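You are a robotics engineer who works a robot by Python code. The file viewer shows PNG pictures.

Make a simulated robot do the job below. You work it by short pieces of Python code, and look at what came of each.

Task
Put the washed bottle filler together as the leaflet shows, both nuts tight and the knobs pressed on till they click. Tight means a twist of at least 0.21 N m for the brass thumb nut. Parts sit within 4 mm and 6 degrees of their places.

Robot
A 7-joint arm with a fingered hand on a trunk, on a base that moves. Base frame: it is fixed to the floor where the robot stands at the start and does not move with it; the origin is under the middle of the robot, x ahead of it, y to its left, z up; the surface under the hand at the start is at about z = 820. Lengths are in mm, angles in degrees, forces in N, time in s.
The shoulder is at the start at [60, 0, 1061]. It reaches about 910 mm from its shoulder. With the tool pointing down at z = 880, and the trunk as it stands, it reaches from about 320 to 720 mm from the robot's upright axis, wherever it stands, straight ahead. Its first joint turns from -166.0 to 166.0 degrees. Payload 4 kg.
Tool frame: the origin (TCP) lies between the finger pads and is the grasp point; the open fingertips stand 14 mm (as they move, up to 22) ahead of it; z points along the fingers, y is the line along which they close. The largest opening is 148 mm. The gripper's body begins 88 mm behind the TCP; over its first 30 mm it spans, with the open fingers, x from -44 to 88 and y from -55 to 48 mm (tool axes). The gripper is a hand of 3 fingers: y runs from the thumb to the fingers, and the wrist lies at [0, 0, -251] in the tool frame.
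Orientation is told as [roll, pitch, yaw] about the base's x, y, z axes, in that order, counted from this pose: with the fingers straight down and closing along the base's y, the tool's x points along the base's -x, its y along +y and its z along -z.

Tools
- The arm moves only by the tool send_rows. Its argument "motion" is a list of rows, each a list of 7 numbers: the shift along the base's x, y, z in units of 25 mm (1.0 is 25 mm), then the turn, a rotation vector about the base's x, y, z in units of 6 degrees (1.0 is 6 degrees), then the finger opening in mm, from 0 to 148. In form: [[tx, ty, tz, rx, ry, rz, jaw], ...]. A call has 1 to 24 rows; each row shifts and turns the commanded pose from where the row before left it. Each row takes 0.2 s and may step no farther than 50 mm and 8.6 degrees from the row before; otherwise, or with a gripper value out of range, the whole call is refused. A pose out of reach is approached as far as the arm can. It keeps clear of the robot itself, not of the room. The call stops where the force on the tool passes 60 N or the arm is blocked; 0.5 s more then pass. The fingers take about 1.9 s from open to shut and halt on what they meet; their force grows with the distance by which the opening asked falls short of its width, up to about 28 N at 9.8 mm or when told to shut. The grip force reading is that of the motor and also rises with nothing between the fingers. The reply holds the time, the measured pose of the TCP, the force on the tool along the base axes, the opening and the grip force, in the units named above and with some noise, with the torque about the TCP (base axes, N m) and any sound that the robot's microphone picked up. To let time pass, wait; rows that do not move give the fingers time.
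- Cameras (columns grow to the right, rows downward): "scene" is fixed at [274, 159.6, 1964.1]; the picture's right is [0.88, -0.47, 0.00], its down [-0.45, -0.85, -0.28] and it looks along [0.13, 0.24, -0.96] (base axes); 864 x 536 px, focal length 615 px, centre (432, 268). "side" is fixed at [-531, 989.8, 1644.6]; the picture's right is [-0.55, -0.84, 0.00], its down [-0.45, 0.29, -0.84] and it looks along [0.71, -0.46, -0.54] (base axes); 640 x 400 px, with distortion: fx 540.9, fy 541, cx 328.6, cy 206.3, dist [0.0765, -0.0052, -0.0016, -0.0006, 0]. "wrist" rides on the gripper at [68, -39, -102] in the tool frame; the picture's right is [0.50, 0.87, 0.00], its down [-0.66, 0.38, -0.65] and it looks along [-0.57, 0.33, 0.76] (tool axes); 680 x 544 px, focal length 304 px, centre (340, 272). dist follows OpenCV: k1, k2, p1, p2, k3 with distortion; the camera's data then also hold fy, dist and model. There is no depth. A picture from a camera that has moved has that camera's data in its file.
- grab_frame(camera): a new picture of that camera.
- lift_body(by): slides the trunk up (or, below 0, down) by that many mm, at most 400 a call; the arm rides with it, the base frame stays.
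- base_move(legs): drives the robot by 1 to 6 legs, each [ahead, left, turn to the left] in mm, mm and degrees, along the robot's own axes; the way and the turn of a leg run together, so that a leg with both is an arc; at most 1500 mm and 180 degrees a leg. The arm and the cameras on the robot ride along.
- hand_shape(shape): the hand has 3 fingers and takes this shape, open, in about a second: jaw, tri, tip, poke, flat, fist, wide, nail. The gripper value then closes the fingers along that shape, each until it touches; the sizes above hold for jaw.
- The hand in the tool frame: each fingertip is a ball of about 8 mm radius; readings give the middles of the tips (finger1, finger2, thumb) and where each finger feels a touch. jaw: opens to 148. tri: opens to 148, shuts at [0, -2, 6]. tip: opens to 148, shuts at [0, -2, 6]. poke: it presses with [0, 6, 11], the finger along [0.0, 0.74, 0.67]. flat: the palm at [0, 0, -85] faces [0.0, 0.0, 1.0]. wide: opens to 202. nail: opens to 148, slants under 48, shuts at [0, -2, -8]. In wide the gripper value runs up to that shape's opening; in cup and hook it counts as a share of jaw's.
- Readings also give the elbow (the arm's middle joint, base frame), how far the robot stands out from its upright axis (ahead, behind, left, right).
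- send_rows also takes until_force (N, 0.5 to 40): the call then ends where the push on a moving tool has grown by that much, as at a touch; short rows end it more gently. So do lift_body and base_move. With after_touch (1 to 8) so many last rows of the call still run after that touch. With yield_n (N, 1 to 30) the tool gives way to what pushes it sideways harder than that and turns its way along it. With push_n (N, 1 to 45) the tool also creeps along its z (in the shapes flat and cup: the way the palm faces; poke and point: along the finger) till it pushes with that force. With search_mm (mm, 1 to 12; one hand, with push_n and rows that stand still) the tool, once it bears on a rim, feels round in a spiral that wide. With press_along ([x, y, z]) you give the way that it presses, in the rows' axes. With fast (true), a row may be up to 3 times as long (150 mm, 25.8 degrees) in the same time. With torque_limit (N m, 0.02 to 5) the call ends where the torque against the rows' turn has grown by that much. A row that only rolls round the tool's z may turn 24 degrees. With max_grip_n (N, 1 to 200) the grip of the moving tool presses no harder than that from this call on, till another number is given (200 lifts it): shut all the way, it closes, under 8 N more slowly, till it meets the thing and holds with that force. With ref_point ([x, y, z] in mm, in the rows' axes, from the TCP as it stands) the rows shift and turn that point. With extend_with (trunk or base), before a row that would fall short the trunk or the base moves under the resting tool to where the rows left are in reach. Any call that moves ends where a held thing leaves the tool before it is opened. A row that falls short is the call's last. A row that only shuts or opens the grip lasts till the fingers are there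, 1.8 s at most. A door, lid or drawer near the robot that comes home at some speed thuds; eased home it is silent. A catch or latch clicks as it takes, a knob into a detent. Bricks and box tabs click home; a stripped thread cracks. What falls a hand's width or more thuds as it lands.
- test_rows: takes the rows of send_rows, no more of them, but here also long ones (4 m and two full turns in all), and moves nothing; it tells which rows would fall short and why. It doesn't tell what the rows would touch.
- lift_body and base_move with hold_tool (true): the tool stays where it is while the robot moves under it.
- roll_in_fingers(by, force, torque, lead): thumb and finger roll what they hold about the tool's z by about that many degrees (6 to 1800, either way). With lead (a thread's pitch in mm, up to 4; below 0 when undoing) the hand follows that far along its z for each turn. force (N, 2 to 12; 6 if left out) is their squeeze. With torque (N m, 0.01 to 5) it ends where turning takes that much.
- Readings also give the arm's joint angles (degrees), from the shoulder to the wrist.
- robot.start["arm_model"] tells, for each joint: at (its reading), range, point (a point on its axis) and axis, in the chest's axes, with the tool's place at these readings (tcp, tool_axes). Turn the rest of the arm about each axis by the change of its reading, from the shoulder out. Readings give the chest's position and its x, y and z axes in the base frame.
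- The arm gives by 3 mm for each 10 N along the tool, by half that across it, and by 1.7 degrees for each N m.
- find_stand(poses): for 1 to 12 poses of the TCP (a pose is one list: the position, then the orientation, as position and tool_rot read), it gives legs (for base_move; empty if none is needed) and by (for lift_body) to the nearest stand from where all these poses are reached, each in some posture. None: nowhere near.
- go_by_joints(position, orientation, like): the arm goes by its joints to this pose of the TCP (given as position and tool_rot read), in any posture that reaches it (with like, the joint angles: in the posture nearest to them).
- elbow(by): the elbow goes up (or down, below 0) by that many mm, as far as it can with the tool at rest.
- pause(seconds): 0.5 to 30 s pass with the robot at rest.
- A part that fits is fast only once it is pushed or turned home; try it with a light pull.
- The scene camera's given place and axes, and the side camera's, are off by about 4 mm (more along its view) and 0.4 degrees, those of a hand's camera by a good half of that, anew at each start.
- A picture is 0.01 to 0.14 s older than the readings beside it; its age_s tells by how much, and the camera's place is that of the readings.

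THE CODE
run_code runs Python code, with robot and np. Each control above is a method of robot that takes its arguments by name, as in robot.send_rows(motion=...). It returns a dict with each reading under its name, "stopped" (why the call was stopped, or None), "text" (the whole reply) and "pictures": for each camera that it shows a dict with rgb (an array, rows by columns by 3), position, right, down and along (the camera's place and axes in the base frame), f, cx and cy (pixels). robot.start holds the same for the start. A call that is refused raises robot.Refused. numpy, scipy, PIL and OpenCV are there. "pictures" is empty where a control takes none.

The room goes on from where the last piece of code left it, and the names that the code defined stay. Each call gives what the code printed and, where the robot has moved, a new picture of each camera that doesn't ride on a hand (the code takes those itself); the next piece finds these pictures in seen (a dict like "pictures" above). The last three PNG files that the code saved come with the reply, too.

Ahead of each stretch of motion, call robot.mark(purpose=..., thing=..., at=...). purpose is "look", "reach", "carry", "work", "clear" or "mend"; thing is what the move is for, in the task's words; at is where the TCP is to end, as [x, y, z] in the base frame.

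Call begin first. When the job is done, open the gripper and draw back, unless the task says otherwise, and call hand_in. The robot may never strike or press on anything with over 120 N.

Request:
begin()

```text
The code runs in /workdir/runs/start0.
t: 0.0
position: [356.8, -8.5, 1105.6]
tool_rot: [0.0, 0.0, 0.0]
ft_force: [-0.2, 0.1, -0.2]
torque: [0.0, 0.01, 0.02]
grip_width: 147.8
grasp_force: 0.1
shape: jaw
fingertips: [[70.7, 41.4, 6.1], [-71.5, 41.0, 5.9], [-0.2, -82.6, 6.5]]
joint angles: [-14.0, -10.9, -13.3, 114.5, -2.6, 76.1, -88.5]
elbow: [36.3, -15.0, 1398.1]
trunk travel left (down, up): [-496.0, 94.0]
robot x, y, heading: [-0.8, -1.6, 0.0]
stands out: [439.0, 285.0, 341.0, 261.0]
chest position: [0.3, 0.6, 1061.0]
chest axes: [[1.0, 0.0, 0.0], [0.0, 1.0, -0.0001], [0.0, 0.0001, 1.0]]
at 0 s; pictures: scene, side
```

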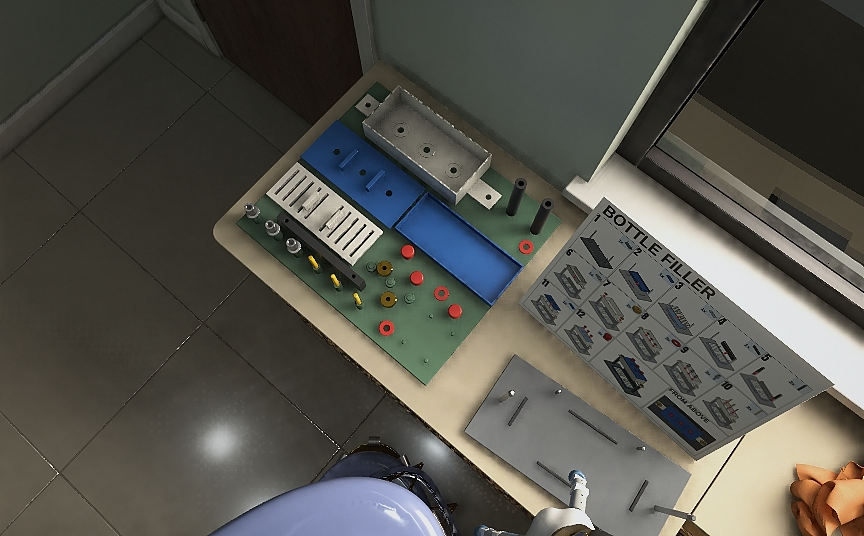

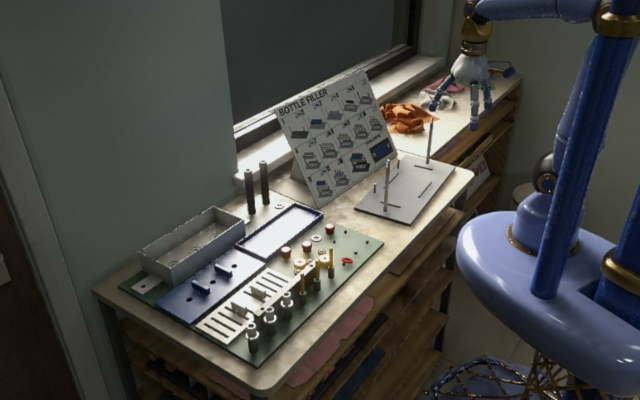

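```python
import numpy as np, cv2
from PIL import Image
print(robot.start.keys())
print(robot.start['arm_model'])
print(robot.start['text'])
for k,v in robot.start['pictures'].items():
    print(k,{a:(b if a!='rgb' else b.shape) for a,b in v.items()})
w=robot.grab_frame(camera='wrist')
print(w.keys())
print(w.get('text'))
for k,v in w['pictures'].items():
    print(k,{a:(b if a!='rgb' else b.shape) for a,b in v.items()})
Image.fromarray(w['pictures']['wrist']['rgb']).save('w0.png')
sc=robot.start['pictures']['scene']['rgb']
Image.fromarray(sc[190:470,510:840]).resize((1320,1120),Image.LANCZOS).save('leaf.png')
Image.fromarray(sc[70:400,220:570]).resize((1400,1320),Image.LANCZOS).save('mat.png')
```

```text
dict_keys(['stopped', 'text', 't', 'position', 'tool_rot', 'ft_force', 'torque', 'grip_width', 'grasp_force', 'shape', 'fingertips', 'joint angles', 'elbow', 'trunk travel left (down, up)', 'robot x, y, heading', 'stands out', 'chest position', 'chest axes', 'pictures', 'arm_model'])
{'at': [-13.97, -10.89, -13.3, 114.47, -2.56, 76.15, -88.48], 'range': [[-164.0, 164.0], [-84.0, 118.0], [-147.0, 147.0], [2.0, 147.0], [-164.0, 164.0], [-115.0, 115.0], [-172.0, 172.0]], 'point': [[60.0, -0.1, -161.7], [60.0, -0.1, 0.2], [41.5, -4.7, 99.4], [34.2, -15.2, 337.4], [143.4, -13.9, 348.1], [356.9, -8.2, 295.4], [356.8, -8.2, 225.4]], 'axis': [[0.0, 0.0001, -1.0], [-0.2414, 0.9704, 0.0001], [-0.1833, -0.0457, 0.982], [-0.0158, 0.9989, 0.0435], [0.9705, 0.0257, -0.2395], [-0.0265, 0.9996, 0.0001], [-0.0002, 0.0001, -1.0]], 'slides': [False, False, False, False, False, False, False], 'tcp': [356.8, -8.2, 44.7], 'tool_axes': [[-1.0, 0.0, 0.0002], [0.0, 1.0, 0.0001], [-0.0002, 0.0001, -1.0]]}
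t: 0.0
position: [356.8, -8.5, 1105.6]
tool_rot: [0.0, 0.0, 0.0]
ft_force: [-0.2, 0.1, -0.2]
torque: [0.0, 0.01, 0.02]
grip_width: 147.8
grasp_force: 0.1
shape: jaw
fingertips: [[70.7, 41.4, 6.1], [-71.5, 41.0, 5.9], [-0.2, -82.6, 6.5]]
joint angles: [-14.0, -10.9, -13.3, 114.5, -2.6, 76.1, -88.5]
elbow: [36.3, -15.0, 1398.1]
trunk travel left (down, up): [-496.0, 94.0]
robot x, y, heading: [-0.8, -1.6, 0.0]
stands out: [439.0, 285.0, 341.0, 261.0]
chest position: [0.3, 0.6, 1061.0]
chest axes: [[1.0, 0.0, 0.0], [0.0, 1.0, -0.0001], [0.0, 0.0001, 1.0]]
scene {'position': array([ 274. ,  159.6, 1964.1]), 'right': array([ 0.8823, -0.4706,  0.    ]), 'down': array([-0.4524, -0.8481, -0.2758]), 'along': array([ 0.1298,  0.2433, -0.9612]), 'f': 615.2, 'cx': 432.0, 'cy': 268.0, 'age_s': 0.102, 'rgb': (536, 864, 3)}
wrist {'position': array([ 287.5,  -47.4, 1208. ]), 'right': array([-4.995e-01,  8.663e-01, -6.000e-04]), 'down': array([0.6555, 0.3783, 0.6536]), 'along': array([ 0.5664,  0.3261, -0.7568]), 'f': 304.5, 'cx': 340.0, 'cy': 272.0, 'age_s': 0.126, 'rgb': (544, 680, 3)}
side {'position': array([-531. ,  989.8, 1644.6]), 'right': array([-0.5486, -0.8361,  0.    ]), 'down': array([-0.4489,  0.2946, -0.8436]), 'along': array([ 0.7053, -0.4628, -0.537 ]), 'f': 540.9, 'cx': 328.6, 'cy': 206.3, 'fy': 541.0, 'dist': array([ 0.0765, -0.0052, -0.0016, -0.0006,  0.    ]), 'model': 'radial', 'age_s': 0.103, 'rgb': (400, 640, 3)}
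dict_keys(['stopped', 'text', 'taken', 'pictures'])
taken
wrist {'position': array([ 287.5,  -47.4, 1208. ]), 'right': array([-4.995e-01,  8.663e-01, -6.000e-04]), 'down': array([0.6555, 0.3783, 0.6536]), 'along': array([ 0.5664,  0.3261, -0.7568]), 'f': 304.5, 'cx': 340.0, 'cy': 272.0, 'age_s': 0.126, 'rgb': (544, 680, 3)}
at 0 s; pictures: w0.png, leaf.png, mat.png
```

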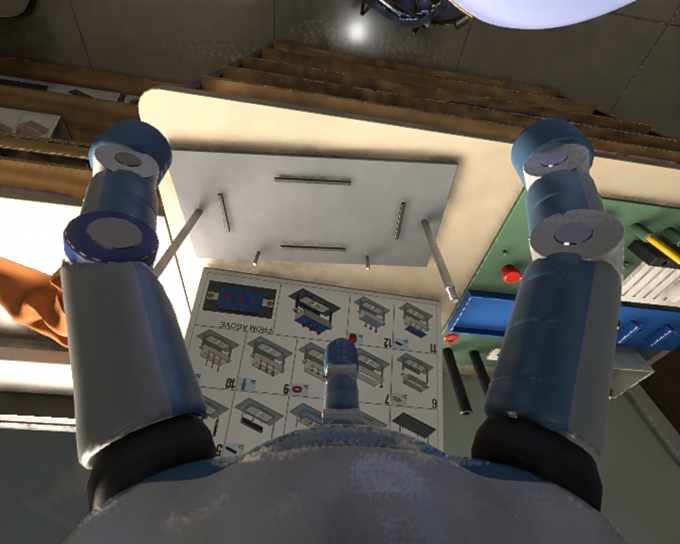

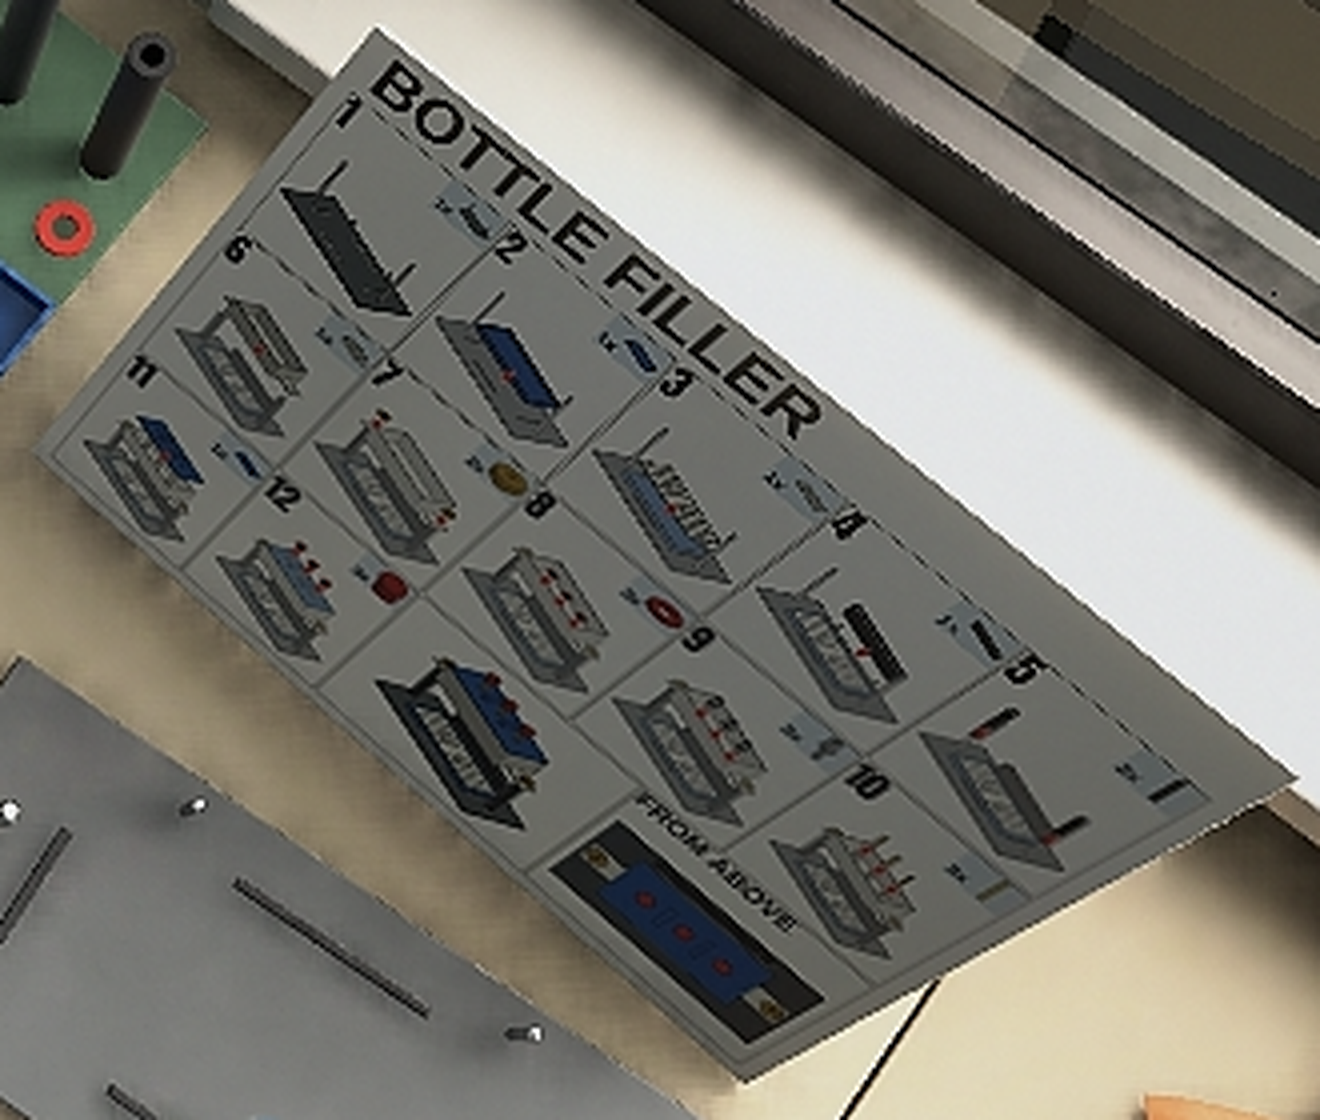

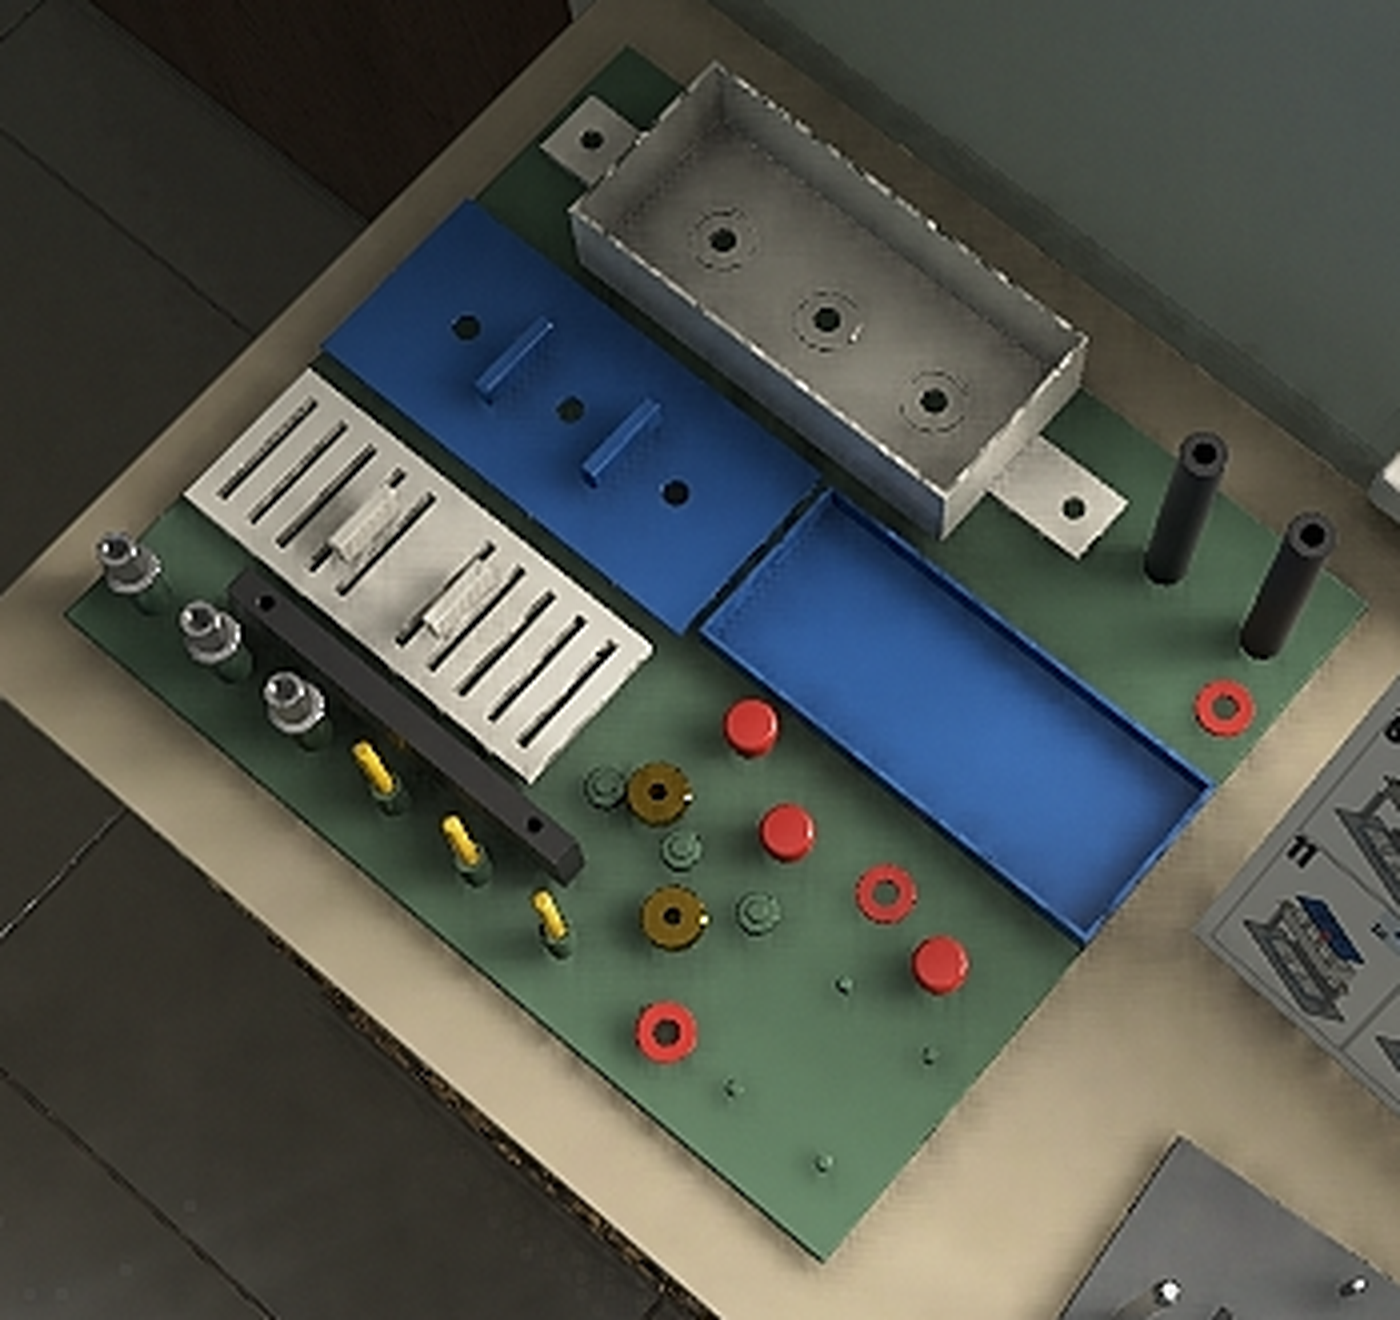

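```python
def grab(cam,n=1):
    ims=[];p=None
    for i in range(n):
        p=robot.grab_frame(camera=cam)['pictures'][cam]
        ims.append(p['rgb'].astype(np.float32))
    q=dict(p); q['rgb']=np.clip(np.mean(ims,0),0,255).astype(np.uint8); q['f32']=np.mean(ims,0)
    return q
S0=grab('scene',12); D0=grab('side',12); W0=grab('wrist',8)
src=np.float32([[510+375/4,190+28/4],[510+1297/4,190+778/4],[510+745/4,190+1083/4],[510+33/4,190+452/4]])-0.375
dst=np.float32([[0,0],[1800,0],[1800,1270],[0,1270]])
H=cv2.getPerspectiveTransform(src,dst)
L=cv2.warpPerspective(S0['f32'],H,(1800,1270),flags=cv2.INTER_LANCZOS4)
L=np.clip(L*1.9,0,255).astype(np.uint8)
Image.fromarray(L).save('leaf.png')
Image.fromarray(D0['rgb'][150:400,90:400]).resize((1550,1250),Image.LANCZOS).save('side.png')
Image.fromarray(D0['rgb'][50:250,260:480]).resize((1320,1200),Image.LANCZOS).save('side2.png')
```

```text
at 0 s; pictures: leaf.png, side.png, side2.png
```

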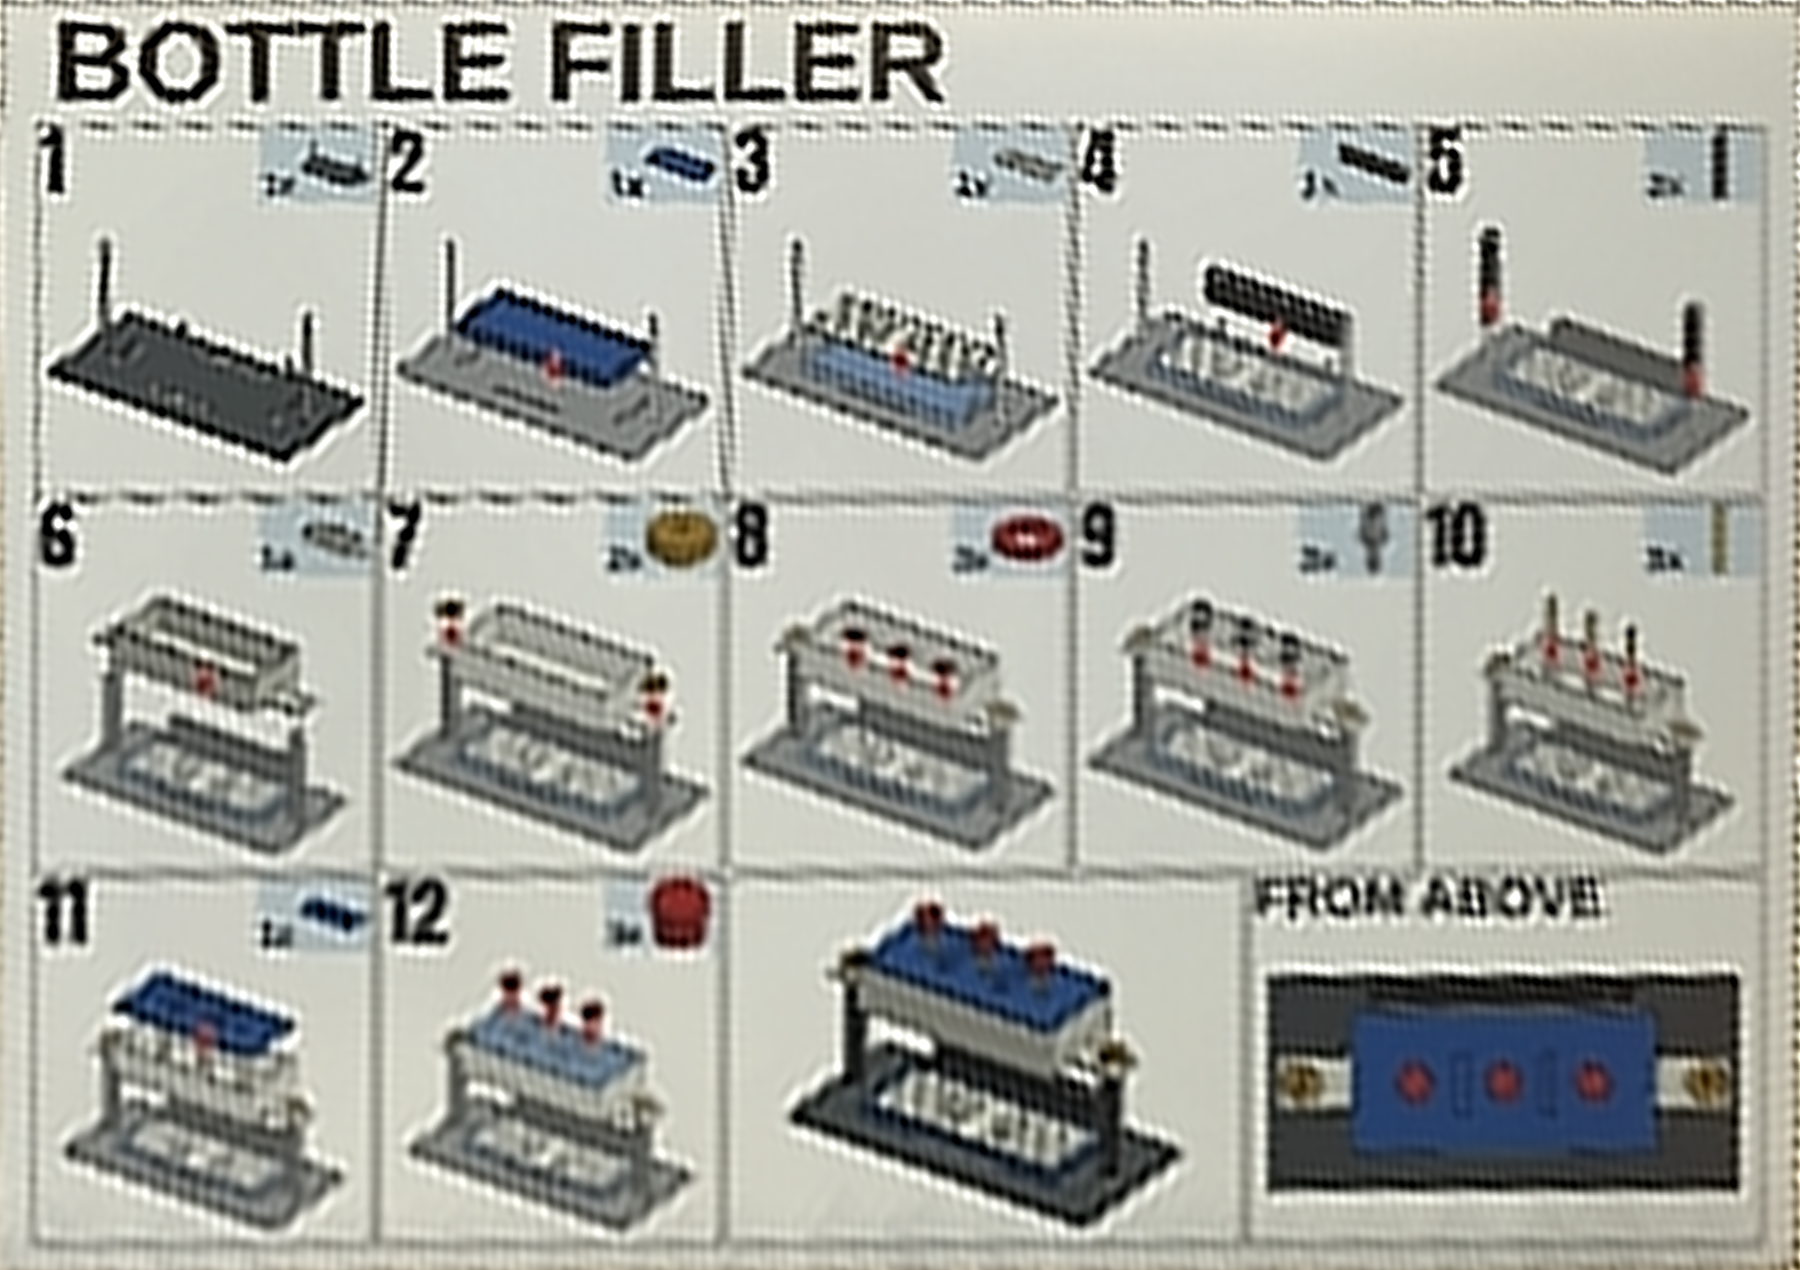

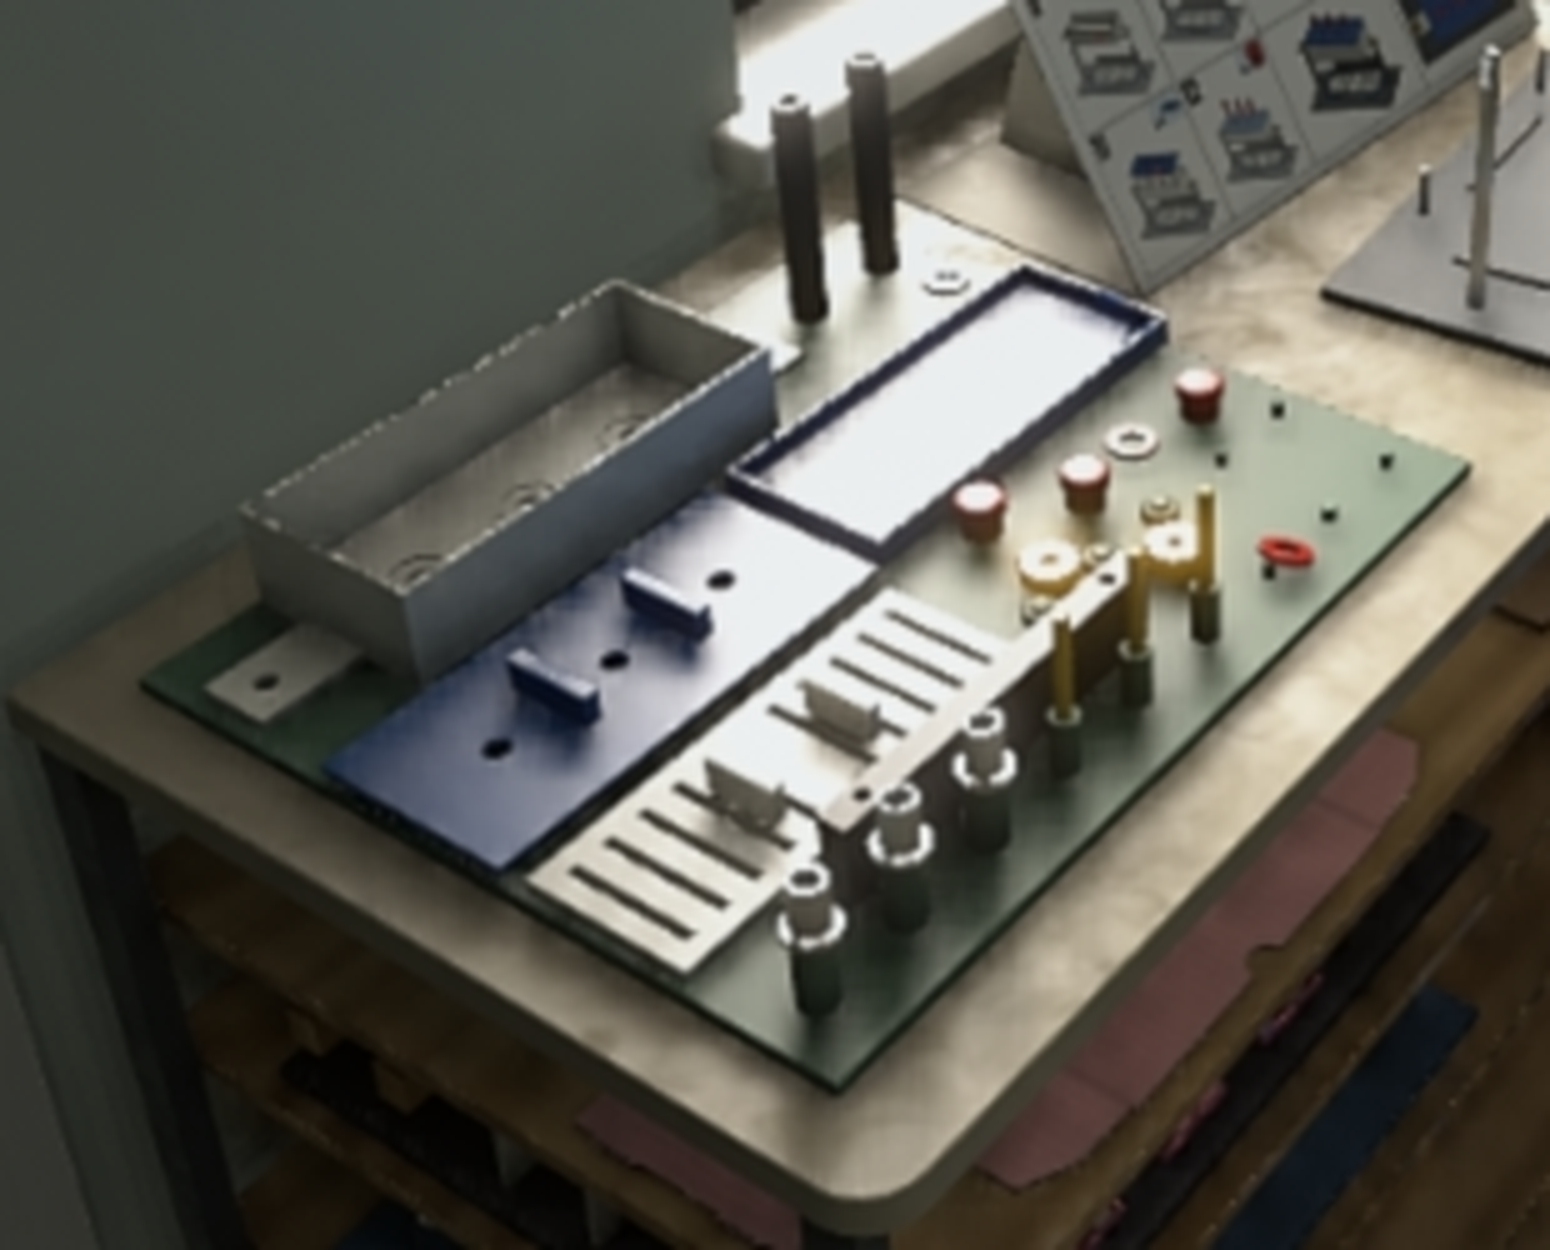

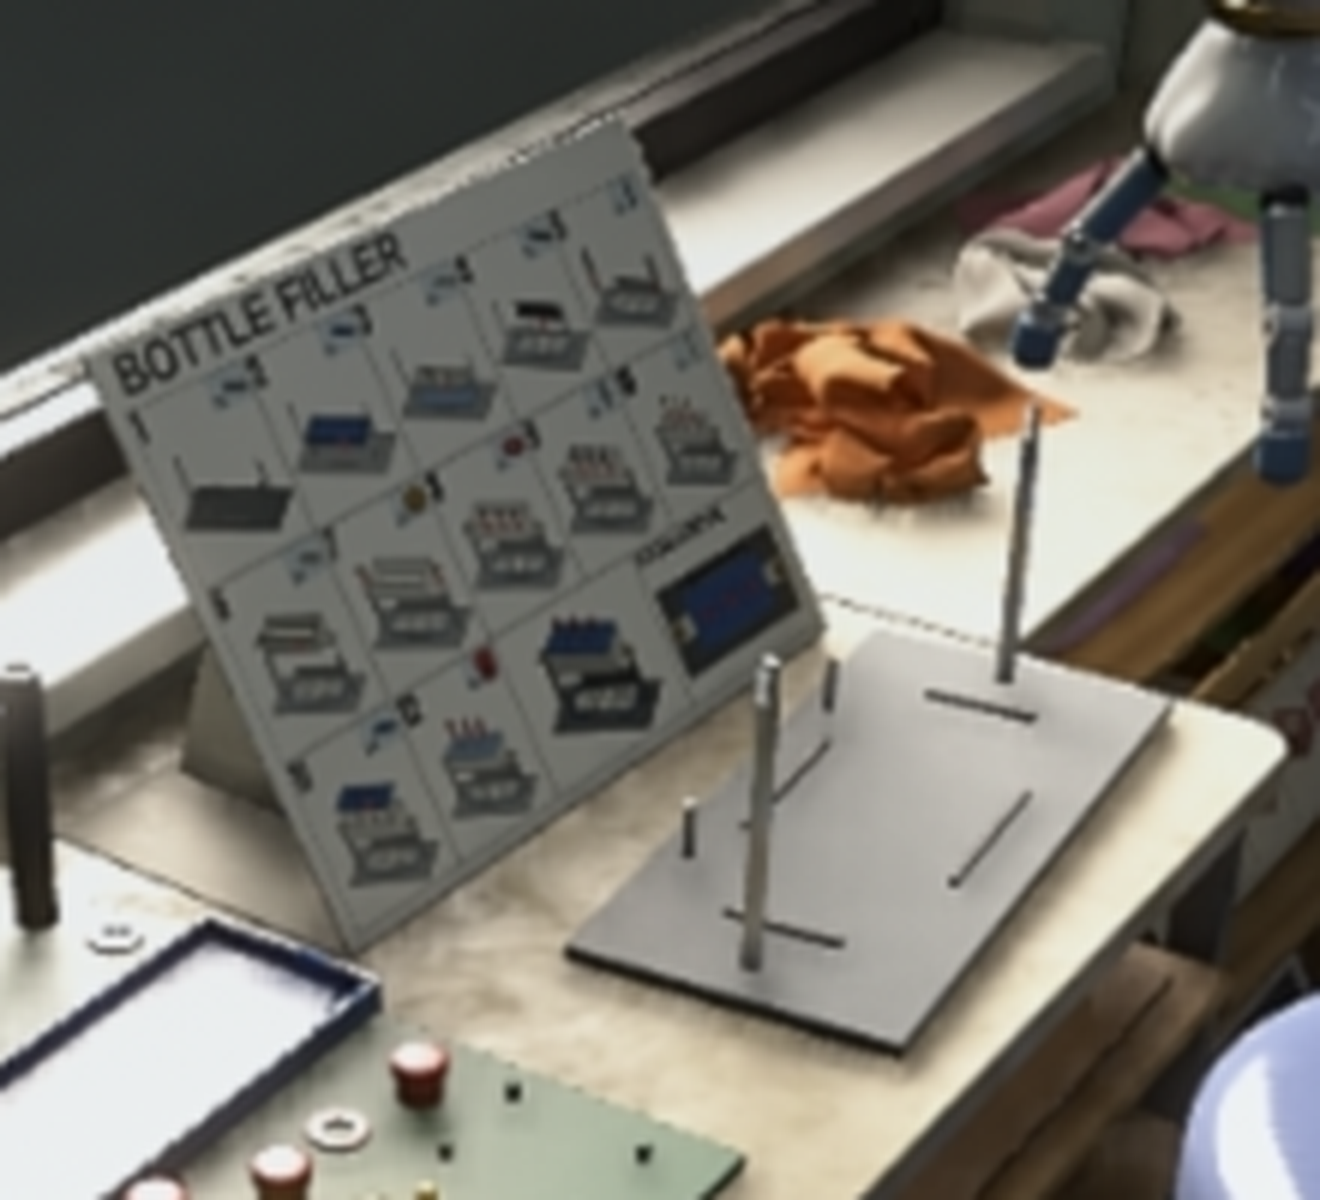

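```python
from scipy.spatial.transform import Rotation as Rot
from scipy.optimize import least_squares
def camR(c):
    R=np.array([c['right'],c['down'],c['along']],float)
    u,s,vt=np.linalg.svd(R); return u@vt
def proj(c,P):
    P=np.atleast_2d(np.array(P,float)); q=(P-c['position'])@camR(c).T
    x=q[:,0]/q[:,2]; y=q[:,1]/q[:,2]
    if 'dist' in c:
        k1,k2,p1,p2,k3=c['dist']; r2=x*x+y*y; d=1+k1*r2+k2*r2**2+k3*r2**3
        x,y=x*d+2*p1*x*y+p2*(r2+2*x*x), y*d+p1*(r2+2*y*y)+2*p2*x*y
    return np.c_[c['f']*x+c['cx'],c.get('fy',c['f'])*y+c['cy']]
def ray(c,uv):
    x=(uv[0]-c['cx'])/c['f']; y=(uv[1]-c['cy'])/c.get('fy',c['f'])
    if 'dist' in c:
        x,y=cv2.undistortPoints(np.array([[[x,y]]],float),np.eye(3),np.array(c['dist']))[0,0]
    d=camR(c).T@np.array([x,y,1.]); return d/np.linalg.norm(d)
def onz(c,uv,z):
    d=ray(c,uv); return c['position']+d*(z-c['position'][2])/d[2]
def tri(obs):
    A=np.zeros((3,3));b=np.zeros(3)
    for c,uv in obs:
        d=ray(c,uv); M=np.eye(3)-np.outer(d,d); A+=M;b+=M@c['position']
    P=np.linalg.solve(A,b)
    return P,[np.round(proj(c,P)[0]-uv,1) for c,uv in obs]
def ortho(c,z,x0,x1,y0,y1,s=2,gain=1,grid=50,name=None):
    # picture: up = +x, left = +y
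    xs=x1-np.arange(int((x1-x0)*s))/s; ys=y1-np.arange(int((y1-y0)*s))/s
    X,Y=np.meshgrid(xs,ys,indexing='ij')
    uv=proj(c,np.c_[X.ravel(),Y.ravel(),np.full(X.size,z)]).astype(np.float32)-0.5
    im=cv2.remap(c.get('f32',c['rgb'].astype(np.float32)),uv[:,0].reshape(X.shape),uv[:,1].reshape(X.shape),cv2.INTER_CUBIC)
    im=np.clip(im*gain,0,255).astype(np.uint8)
    if grid:
        ov=im.copy()
        for x in np.arange(np.ceil(x0/grid)*grid,x1,grid):
            r=int(round((x1-x)*s)); cv2.line(ov,(0,r),(im.shape[1],r),(0,255,255),1)
        for y in np.arange(np.ceil(y0/grid)*grid,y1,grid):
            k=int(round((y1-y)*s)); cv2.line(ov,(k,0),(k,im.shape[0]),(0,255,255),1)
        im=cv2.addWeighted(ov,0.35,im,0.65,0)
        for x in np.arange(np.ceil(x0/grid)*grid,x1,grid):
            cv2.putText(im,'%d'%x,(2,int((x1-x)*s)-2),0,0.45,(255,255,0),1)
        for y in np.arange(np.ceil(y0/grid)*grid,y1,grid):
            cv2.putText(im,'%d'%y,(int((y1-y)*s)+2,12),0,0.45,(255,255,0),1)
    if name: Image.fromarray(im).save(name)
    return im
def crop(c,u0,v0,u1,v1,s,name=None,gain=1,grid=10,pts=None,gamma=1):
    # continuous pixel coords (pixel centre at +0.5)
    a=c.get('f32',c['rgb'].astype(np.float32))
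    us=u0+(np.arange(int((u1-u0)*s))+.5)/s-.5; vs=v0+(np.arange(int((v1-v0)*s))+.5)/s-.5
    U,V=np.meshgrid(us,vs)
    im=cv2.remap(a,U.astype(np.float32),V.astype(np.float32),cv2.INTER_CUBIC)
    im=np.clip(255*(np.clip(im*gain,0,255)/255)**gamma,0,255).astype(np.uint8)
    if grid:
        for u in np.arange(np.ceil(u0/grid)*grid,u1,grid):
            k=int((u-u0)*s); cv2.line(im,(k,0),(k,8),(0,255,255),1); cv2.putText(im,'%d'%u,(k+1,20),0,0.4,(255,255,0),1)
            for v in np.arange(np.ceil(v0/grid)*grid,v1,grid):
                cv2.circle(im,(k,int((v-v0)*s)),1,(0,255,255),-1)
        for v in np.arange(np.ceil(v0/grid)*grid,v1,grid):
            r=int((v-v0)*s); cv2.line(im,(0,r),(8,r),(0,255,255),1); cv2.putText(im,'%d'%v,(10,r+4),0,0.4,(255,255,0),1)
    if pts is not None:
        for p in proj(c,pts):
            cv2.circle(im,(int((p[0]-u0)*s),int((p[1]-v0)*s)),2,(255,0,255),-1)
    if name: Image.fromarray(im).save(name)
    return im
sm=lambda x,y:(220+x/4,70+y/4)
sd=lambda x,y:(90+x/5,150+y/5)
sd2=lambda x,y:(260+x/6,50+y/6)
pairs={'matFL':(sm(65,612),sd(838,1085)),'matFR':(sm(822,1258),sd(1470,463)),'matBL':(sm(628,47),sd(142,682)),
'tube1':(sm(1205,453),sd(790,100)),'tube2':(sm(1311,535),sd(864,60)),
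'tankhole':(sm(592,140),sd(266,682)),'tankFL':(sm(571,210),sd(408,598)),'tankFR':(sm(944,493),sd(768,348)),'tankBR':(sm(1087,340),sd(616,283)),'tankBL':(sm(716,63),sd(243,513)),
'lidh1':(sm(467,327),sd(497,748)),'lidh2':(sm(570,409),sd(614,660)),'lidh3':(sm(676,492),sd(721,580)),
'noz1':(sm(115,548),sd(806,878)),'noz2':(sm(198,618),sd(899,796)),'noz3':(sm(283,688),sd(984,720)),
'rod1':(sm(362,750),sd(1061,618)),'rod2':(sm(452,824),sd(1135,551)),'rod3':(sm(542,899),sd(1205,489)),
'barh1':(sm(266,602),sd(862,794)),'barh2':(sm(535,825),sd(1106,579)),
'nut1':(sm(657,792),sd(1049,558)),'nut2':(sm(672,916),sd(1174,541)),
'knob1':(sm(750,725),sd(980,495)),'knob2':(sm(787,830),sd(1084,467)),'knob3':(sm(940,964),sd(1199,380)),
'seal1':(sm(666,1032),sd(1286,550)),'seal2':(sm(885,893),sd(1131,440)),'seal3':(sm(1224,707),sd(946,278)),
'trayFL':(sm(701,628),sd(878,548)),'trayFR':(sm(1086,942),sd(1166,318)),'trayBR':(sm(1213,787),sd(1025,268)),'trayBL':(sm(829,488),sd(728,470)),
'grFL':(sm(184,494),sd(686,970)),'grBL':(sm(312,368),sd(528,878)),'grBR':(sm(653,650),sd(889,590)),
'postL':((512.3,393),sd2(769,660)),'postR':((693,518),sd2(1034,408)),'pinL':((559,391.5),sd2(689,803)),'pinR':((643.5,448.5),sd2(831,662)),
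'baseBL':((514.5,354.5),sd2(567,948)),'baseFL':((465,431),sd2(900,1046))}
for k,(a,b) in pairs.items():
    P,e=tri([(S0,a),(D0,b)]); print(k,np.round(P,1),e)
ortho(S0,824,250,750,-250,800,s=1.7,name='o.png',gain=1.2)
```

```text
matFL [134. 711. 830.] [array([ 0.4, -1.7]), array([1.7, 0.5])]
matFR [316.  260.9 829.3] [array([ 0.7, -2.3]), array([1.7, 0.3])]
matBL [519.3 865.5 825.9] [array([ 0.1, -1.4]), array([1.2, 0.5])]
tube1 [624.1 479.6 962.3] [array([ 0.4, -2.2]), array([1.4, 0.6])]
tube2 [646.2 424.8 960.3] [array([ 0.4, -2.2]), array([1.4, 0.6])]
tankhole [477.  820.9 834.4] [array([ 0.2, -1.8]), array([1.6, 0.7])]
tankFL [441.7 762.7 880.8] [array([ 0.1, -1.3]), array([1.1, 0.5])]
tankFR [531.7 544.8 882.5] [array([ 0.3, -1.7]), array([1.2, 0.5])]
tankBR [631.7 583.3 881. ] [array([ 0.3, -1.9]), array([1.3, 0.6])]
tankBL [542.8 803.4 880.1] [array([ 0.1, -1.6]), array([1.3, 0.6])]
lidh1 [373.6 752.8 838.9] [array([ 0.2, -1.9]), array([1.6, 0.6])]
lidh2 [399.5 687.9 839.4] [array([ 0.3, -1.9]), array([1.6, 0.6])]
lidh3 [425.9 623.3 839.1] [array([ 0.3, -1.9]), array([1.5, 0.6])]
noz1 [175.5 698.  895.8] [array([ 0.4, -2.1]), array([2. , 0.6])]
noz2 [195.5 647.8 896.1] [array([ 0.4, -2. ]), array([1.8, 0.6])]
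noz3 [215.9 598.  896.2] [array([ 0.4, -1.9]), array([1.7, 0.5])]
rod1 [236.2 548.2 913.1] [array([ 0.5, -2.2]), array([1.8, 0.5])]
rod2 [256.9 498.2 913.5] [array([ 0.6, -2.2]), array([1.8, 0.5])]
rod3 [277.1 448.6 914.1] [array([ 0.6, -2.2]), array([1.7, 0.4])]
barh1 [225.5 650.  874.6] [array([ 0.4, -2.1]), array([1.9, 0.6])]
barh2 [289.9 493.  873.4] [array([ 0.6, -2.4]), array([1.9, 0.5])]
nut1 [348.4 489.1 845. ] [array([ 0.5, -2.4]), array([1.9, 0.5])]
nut2 [327.4 432.1 844.6] [array([ 0.6, -2.4]), array([1.9, 0.5])]
knob1 [401.8 496.  851.4] [array([ 0.5, -2.4]), array([1.8, 0.6])]
knob2 [393.4 442.  851.6] [array([ 0.6, -2.4]), array([1.8, 0.5])]
knob3 [426.3 352.3 850.8] [array([ 0.6, -2.6]), array([1.8, 0.5])]
seal1 [300.3 385.8 837.3] [array([ 0.6, -2.3]), array([1.8, 0.4])]
seal2 [421.8 397.3 833.2] [array([ 0.5, -2.3]), array([1.7, 0.5])]
seal3 [610.1 401.5 832.5] [array([ 0.4, -2.1]), array([1.4, 0.5])]
trayFL [403.7 552.5 842.5] [array([ 0.3, -1.7]), array([1.3, 0.4])]
trayFR [491.9 330.4 845.1] [array([ 0.6, -2.5]), array([1.7, 0.5])]
trayBR [582.  367.1 842.3] [array([ 0.4, -1.9]), array([1.2, 0.4])]
trayBL [492.4 587.2 847.2] [array([ 0.4, -2.3]), array([1.7, 0.7])]
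grFL [211.4 737.2 837.9] [array([ 0.3, -2. ]), array([1.9, 0.6])]
grBL [295.2 770.  836.4] [array([ 0.2, -1.7]), array([1.6, 0.6])]
grBR [380.  557.7 834.5] [array([ 0.5, -2.6]), array([2.1, 0.7])]
postL [424.  172.5 991.8] [array([ 0.8, -3.3]), array([2. , 0.4])]
postR [ 568.1 -110.4  989.7] [array([ 0.6, -3.2]), array([1.6, 0.1])]
pinL [517.  137.3 864.3] [array([ 0.7, -2.9]), array([1.8, 0.4])]
pinR [595.  -13.8 862.6] [array([ 0.6, -2.8]), array([1.6, 0.3])]
baseBL [485.8 231.7 832. ] [array([ 0.5, -2.2]), array([1.5, 0.3])]
baseFL [339.6 155.3 832.4] [array([ 0.7, -2.3]), array([1.6, 0.2])]
at 0 s; pictures: o.png
```

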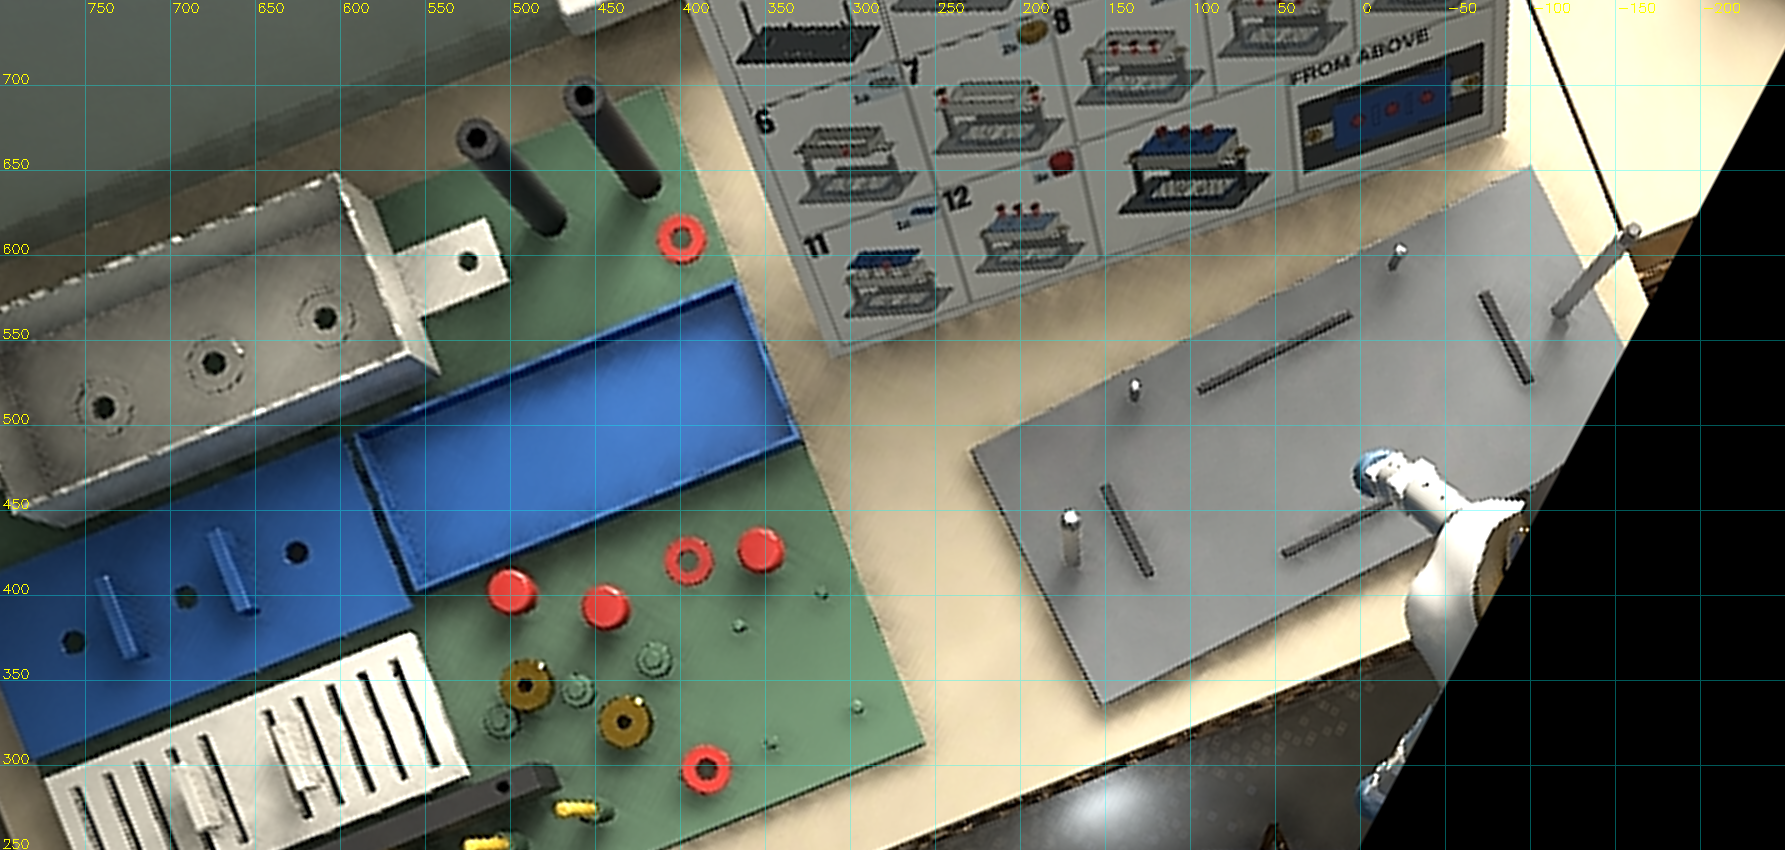

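```python
crop(S0,335,235,475,375,9,'a.png',gain=1.2)
crop(D0,270,205,390,300,11,'b.png',gain=1.0)
crop(W0,420,170,680,430,5,'c.png',gain=1.1,grid=20)
```

```text
at 0 s; pictures: a.png, b.png, c.png
```

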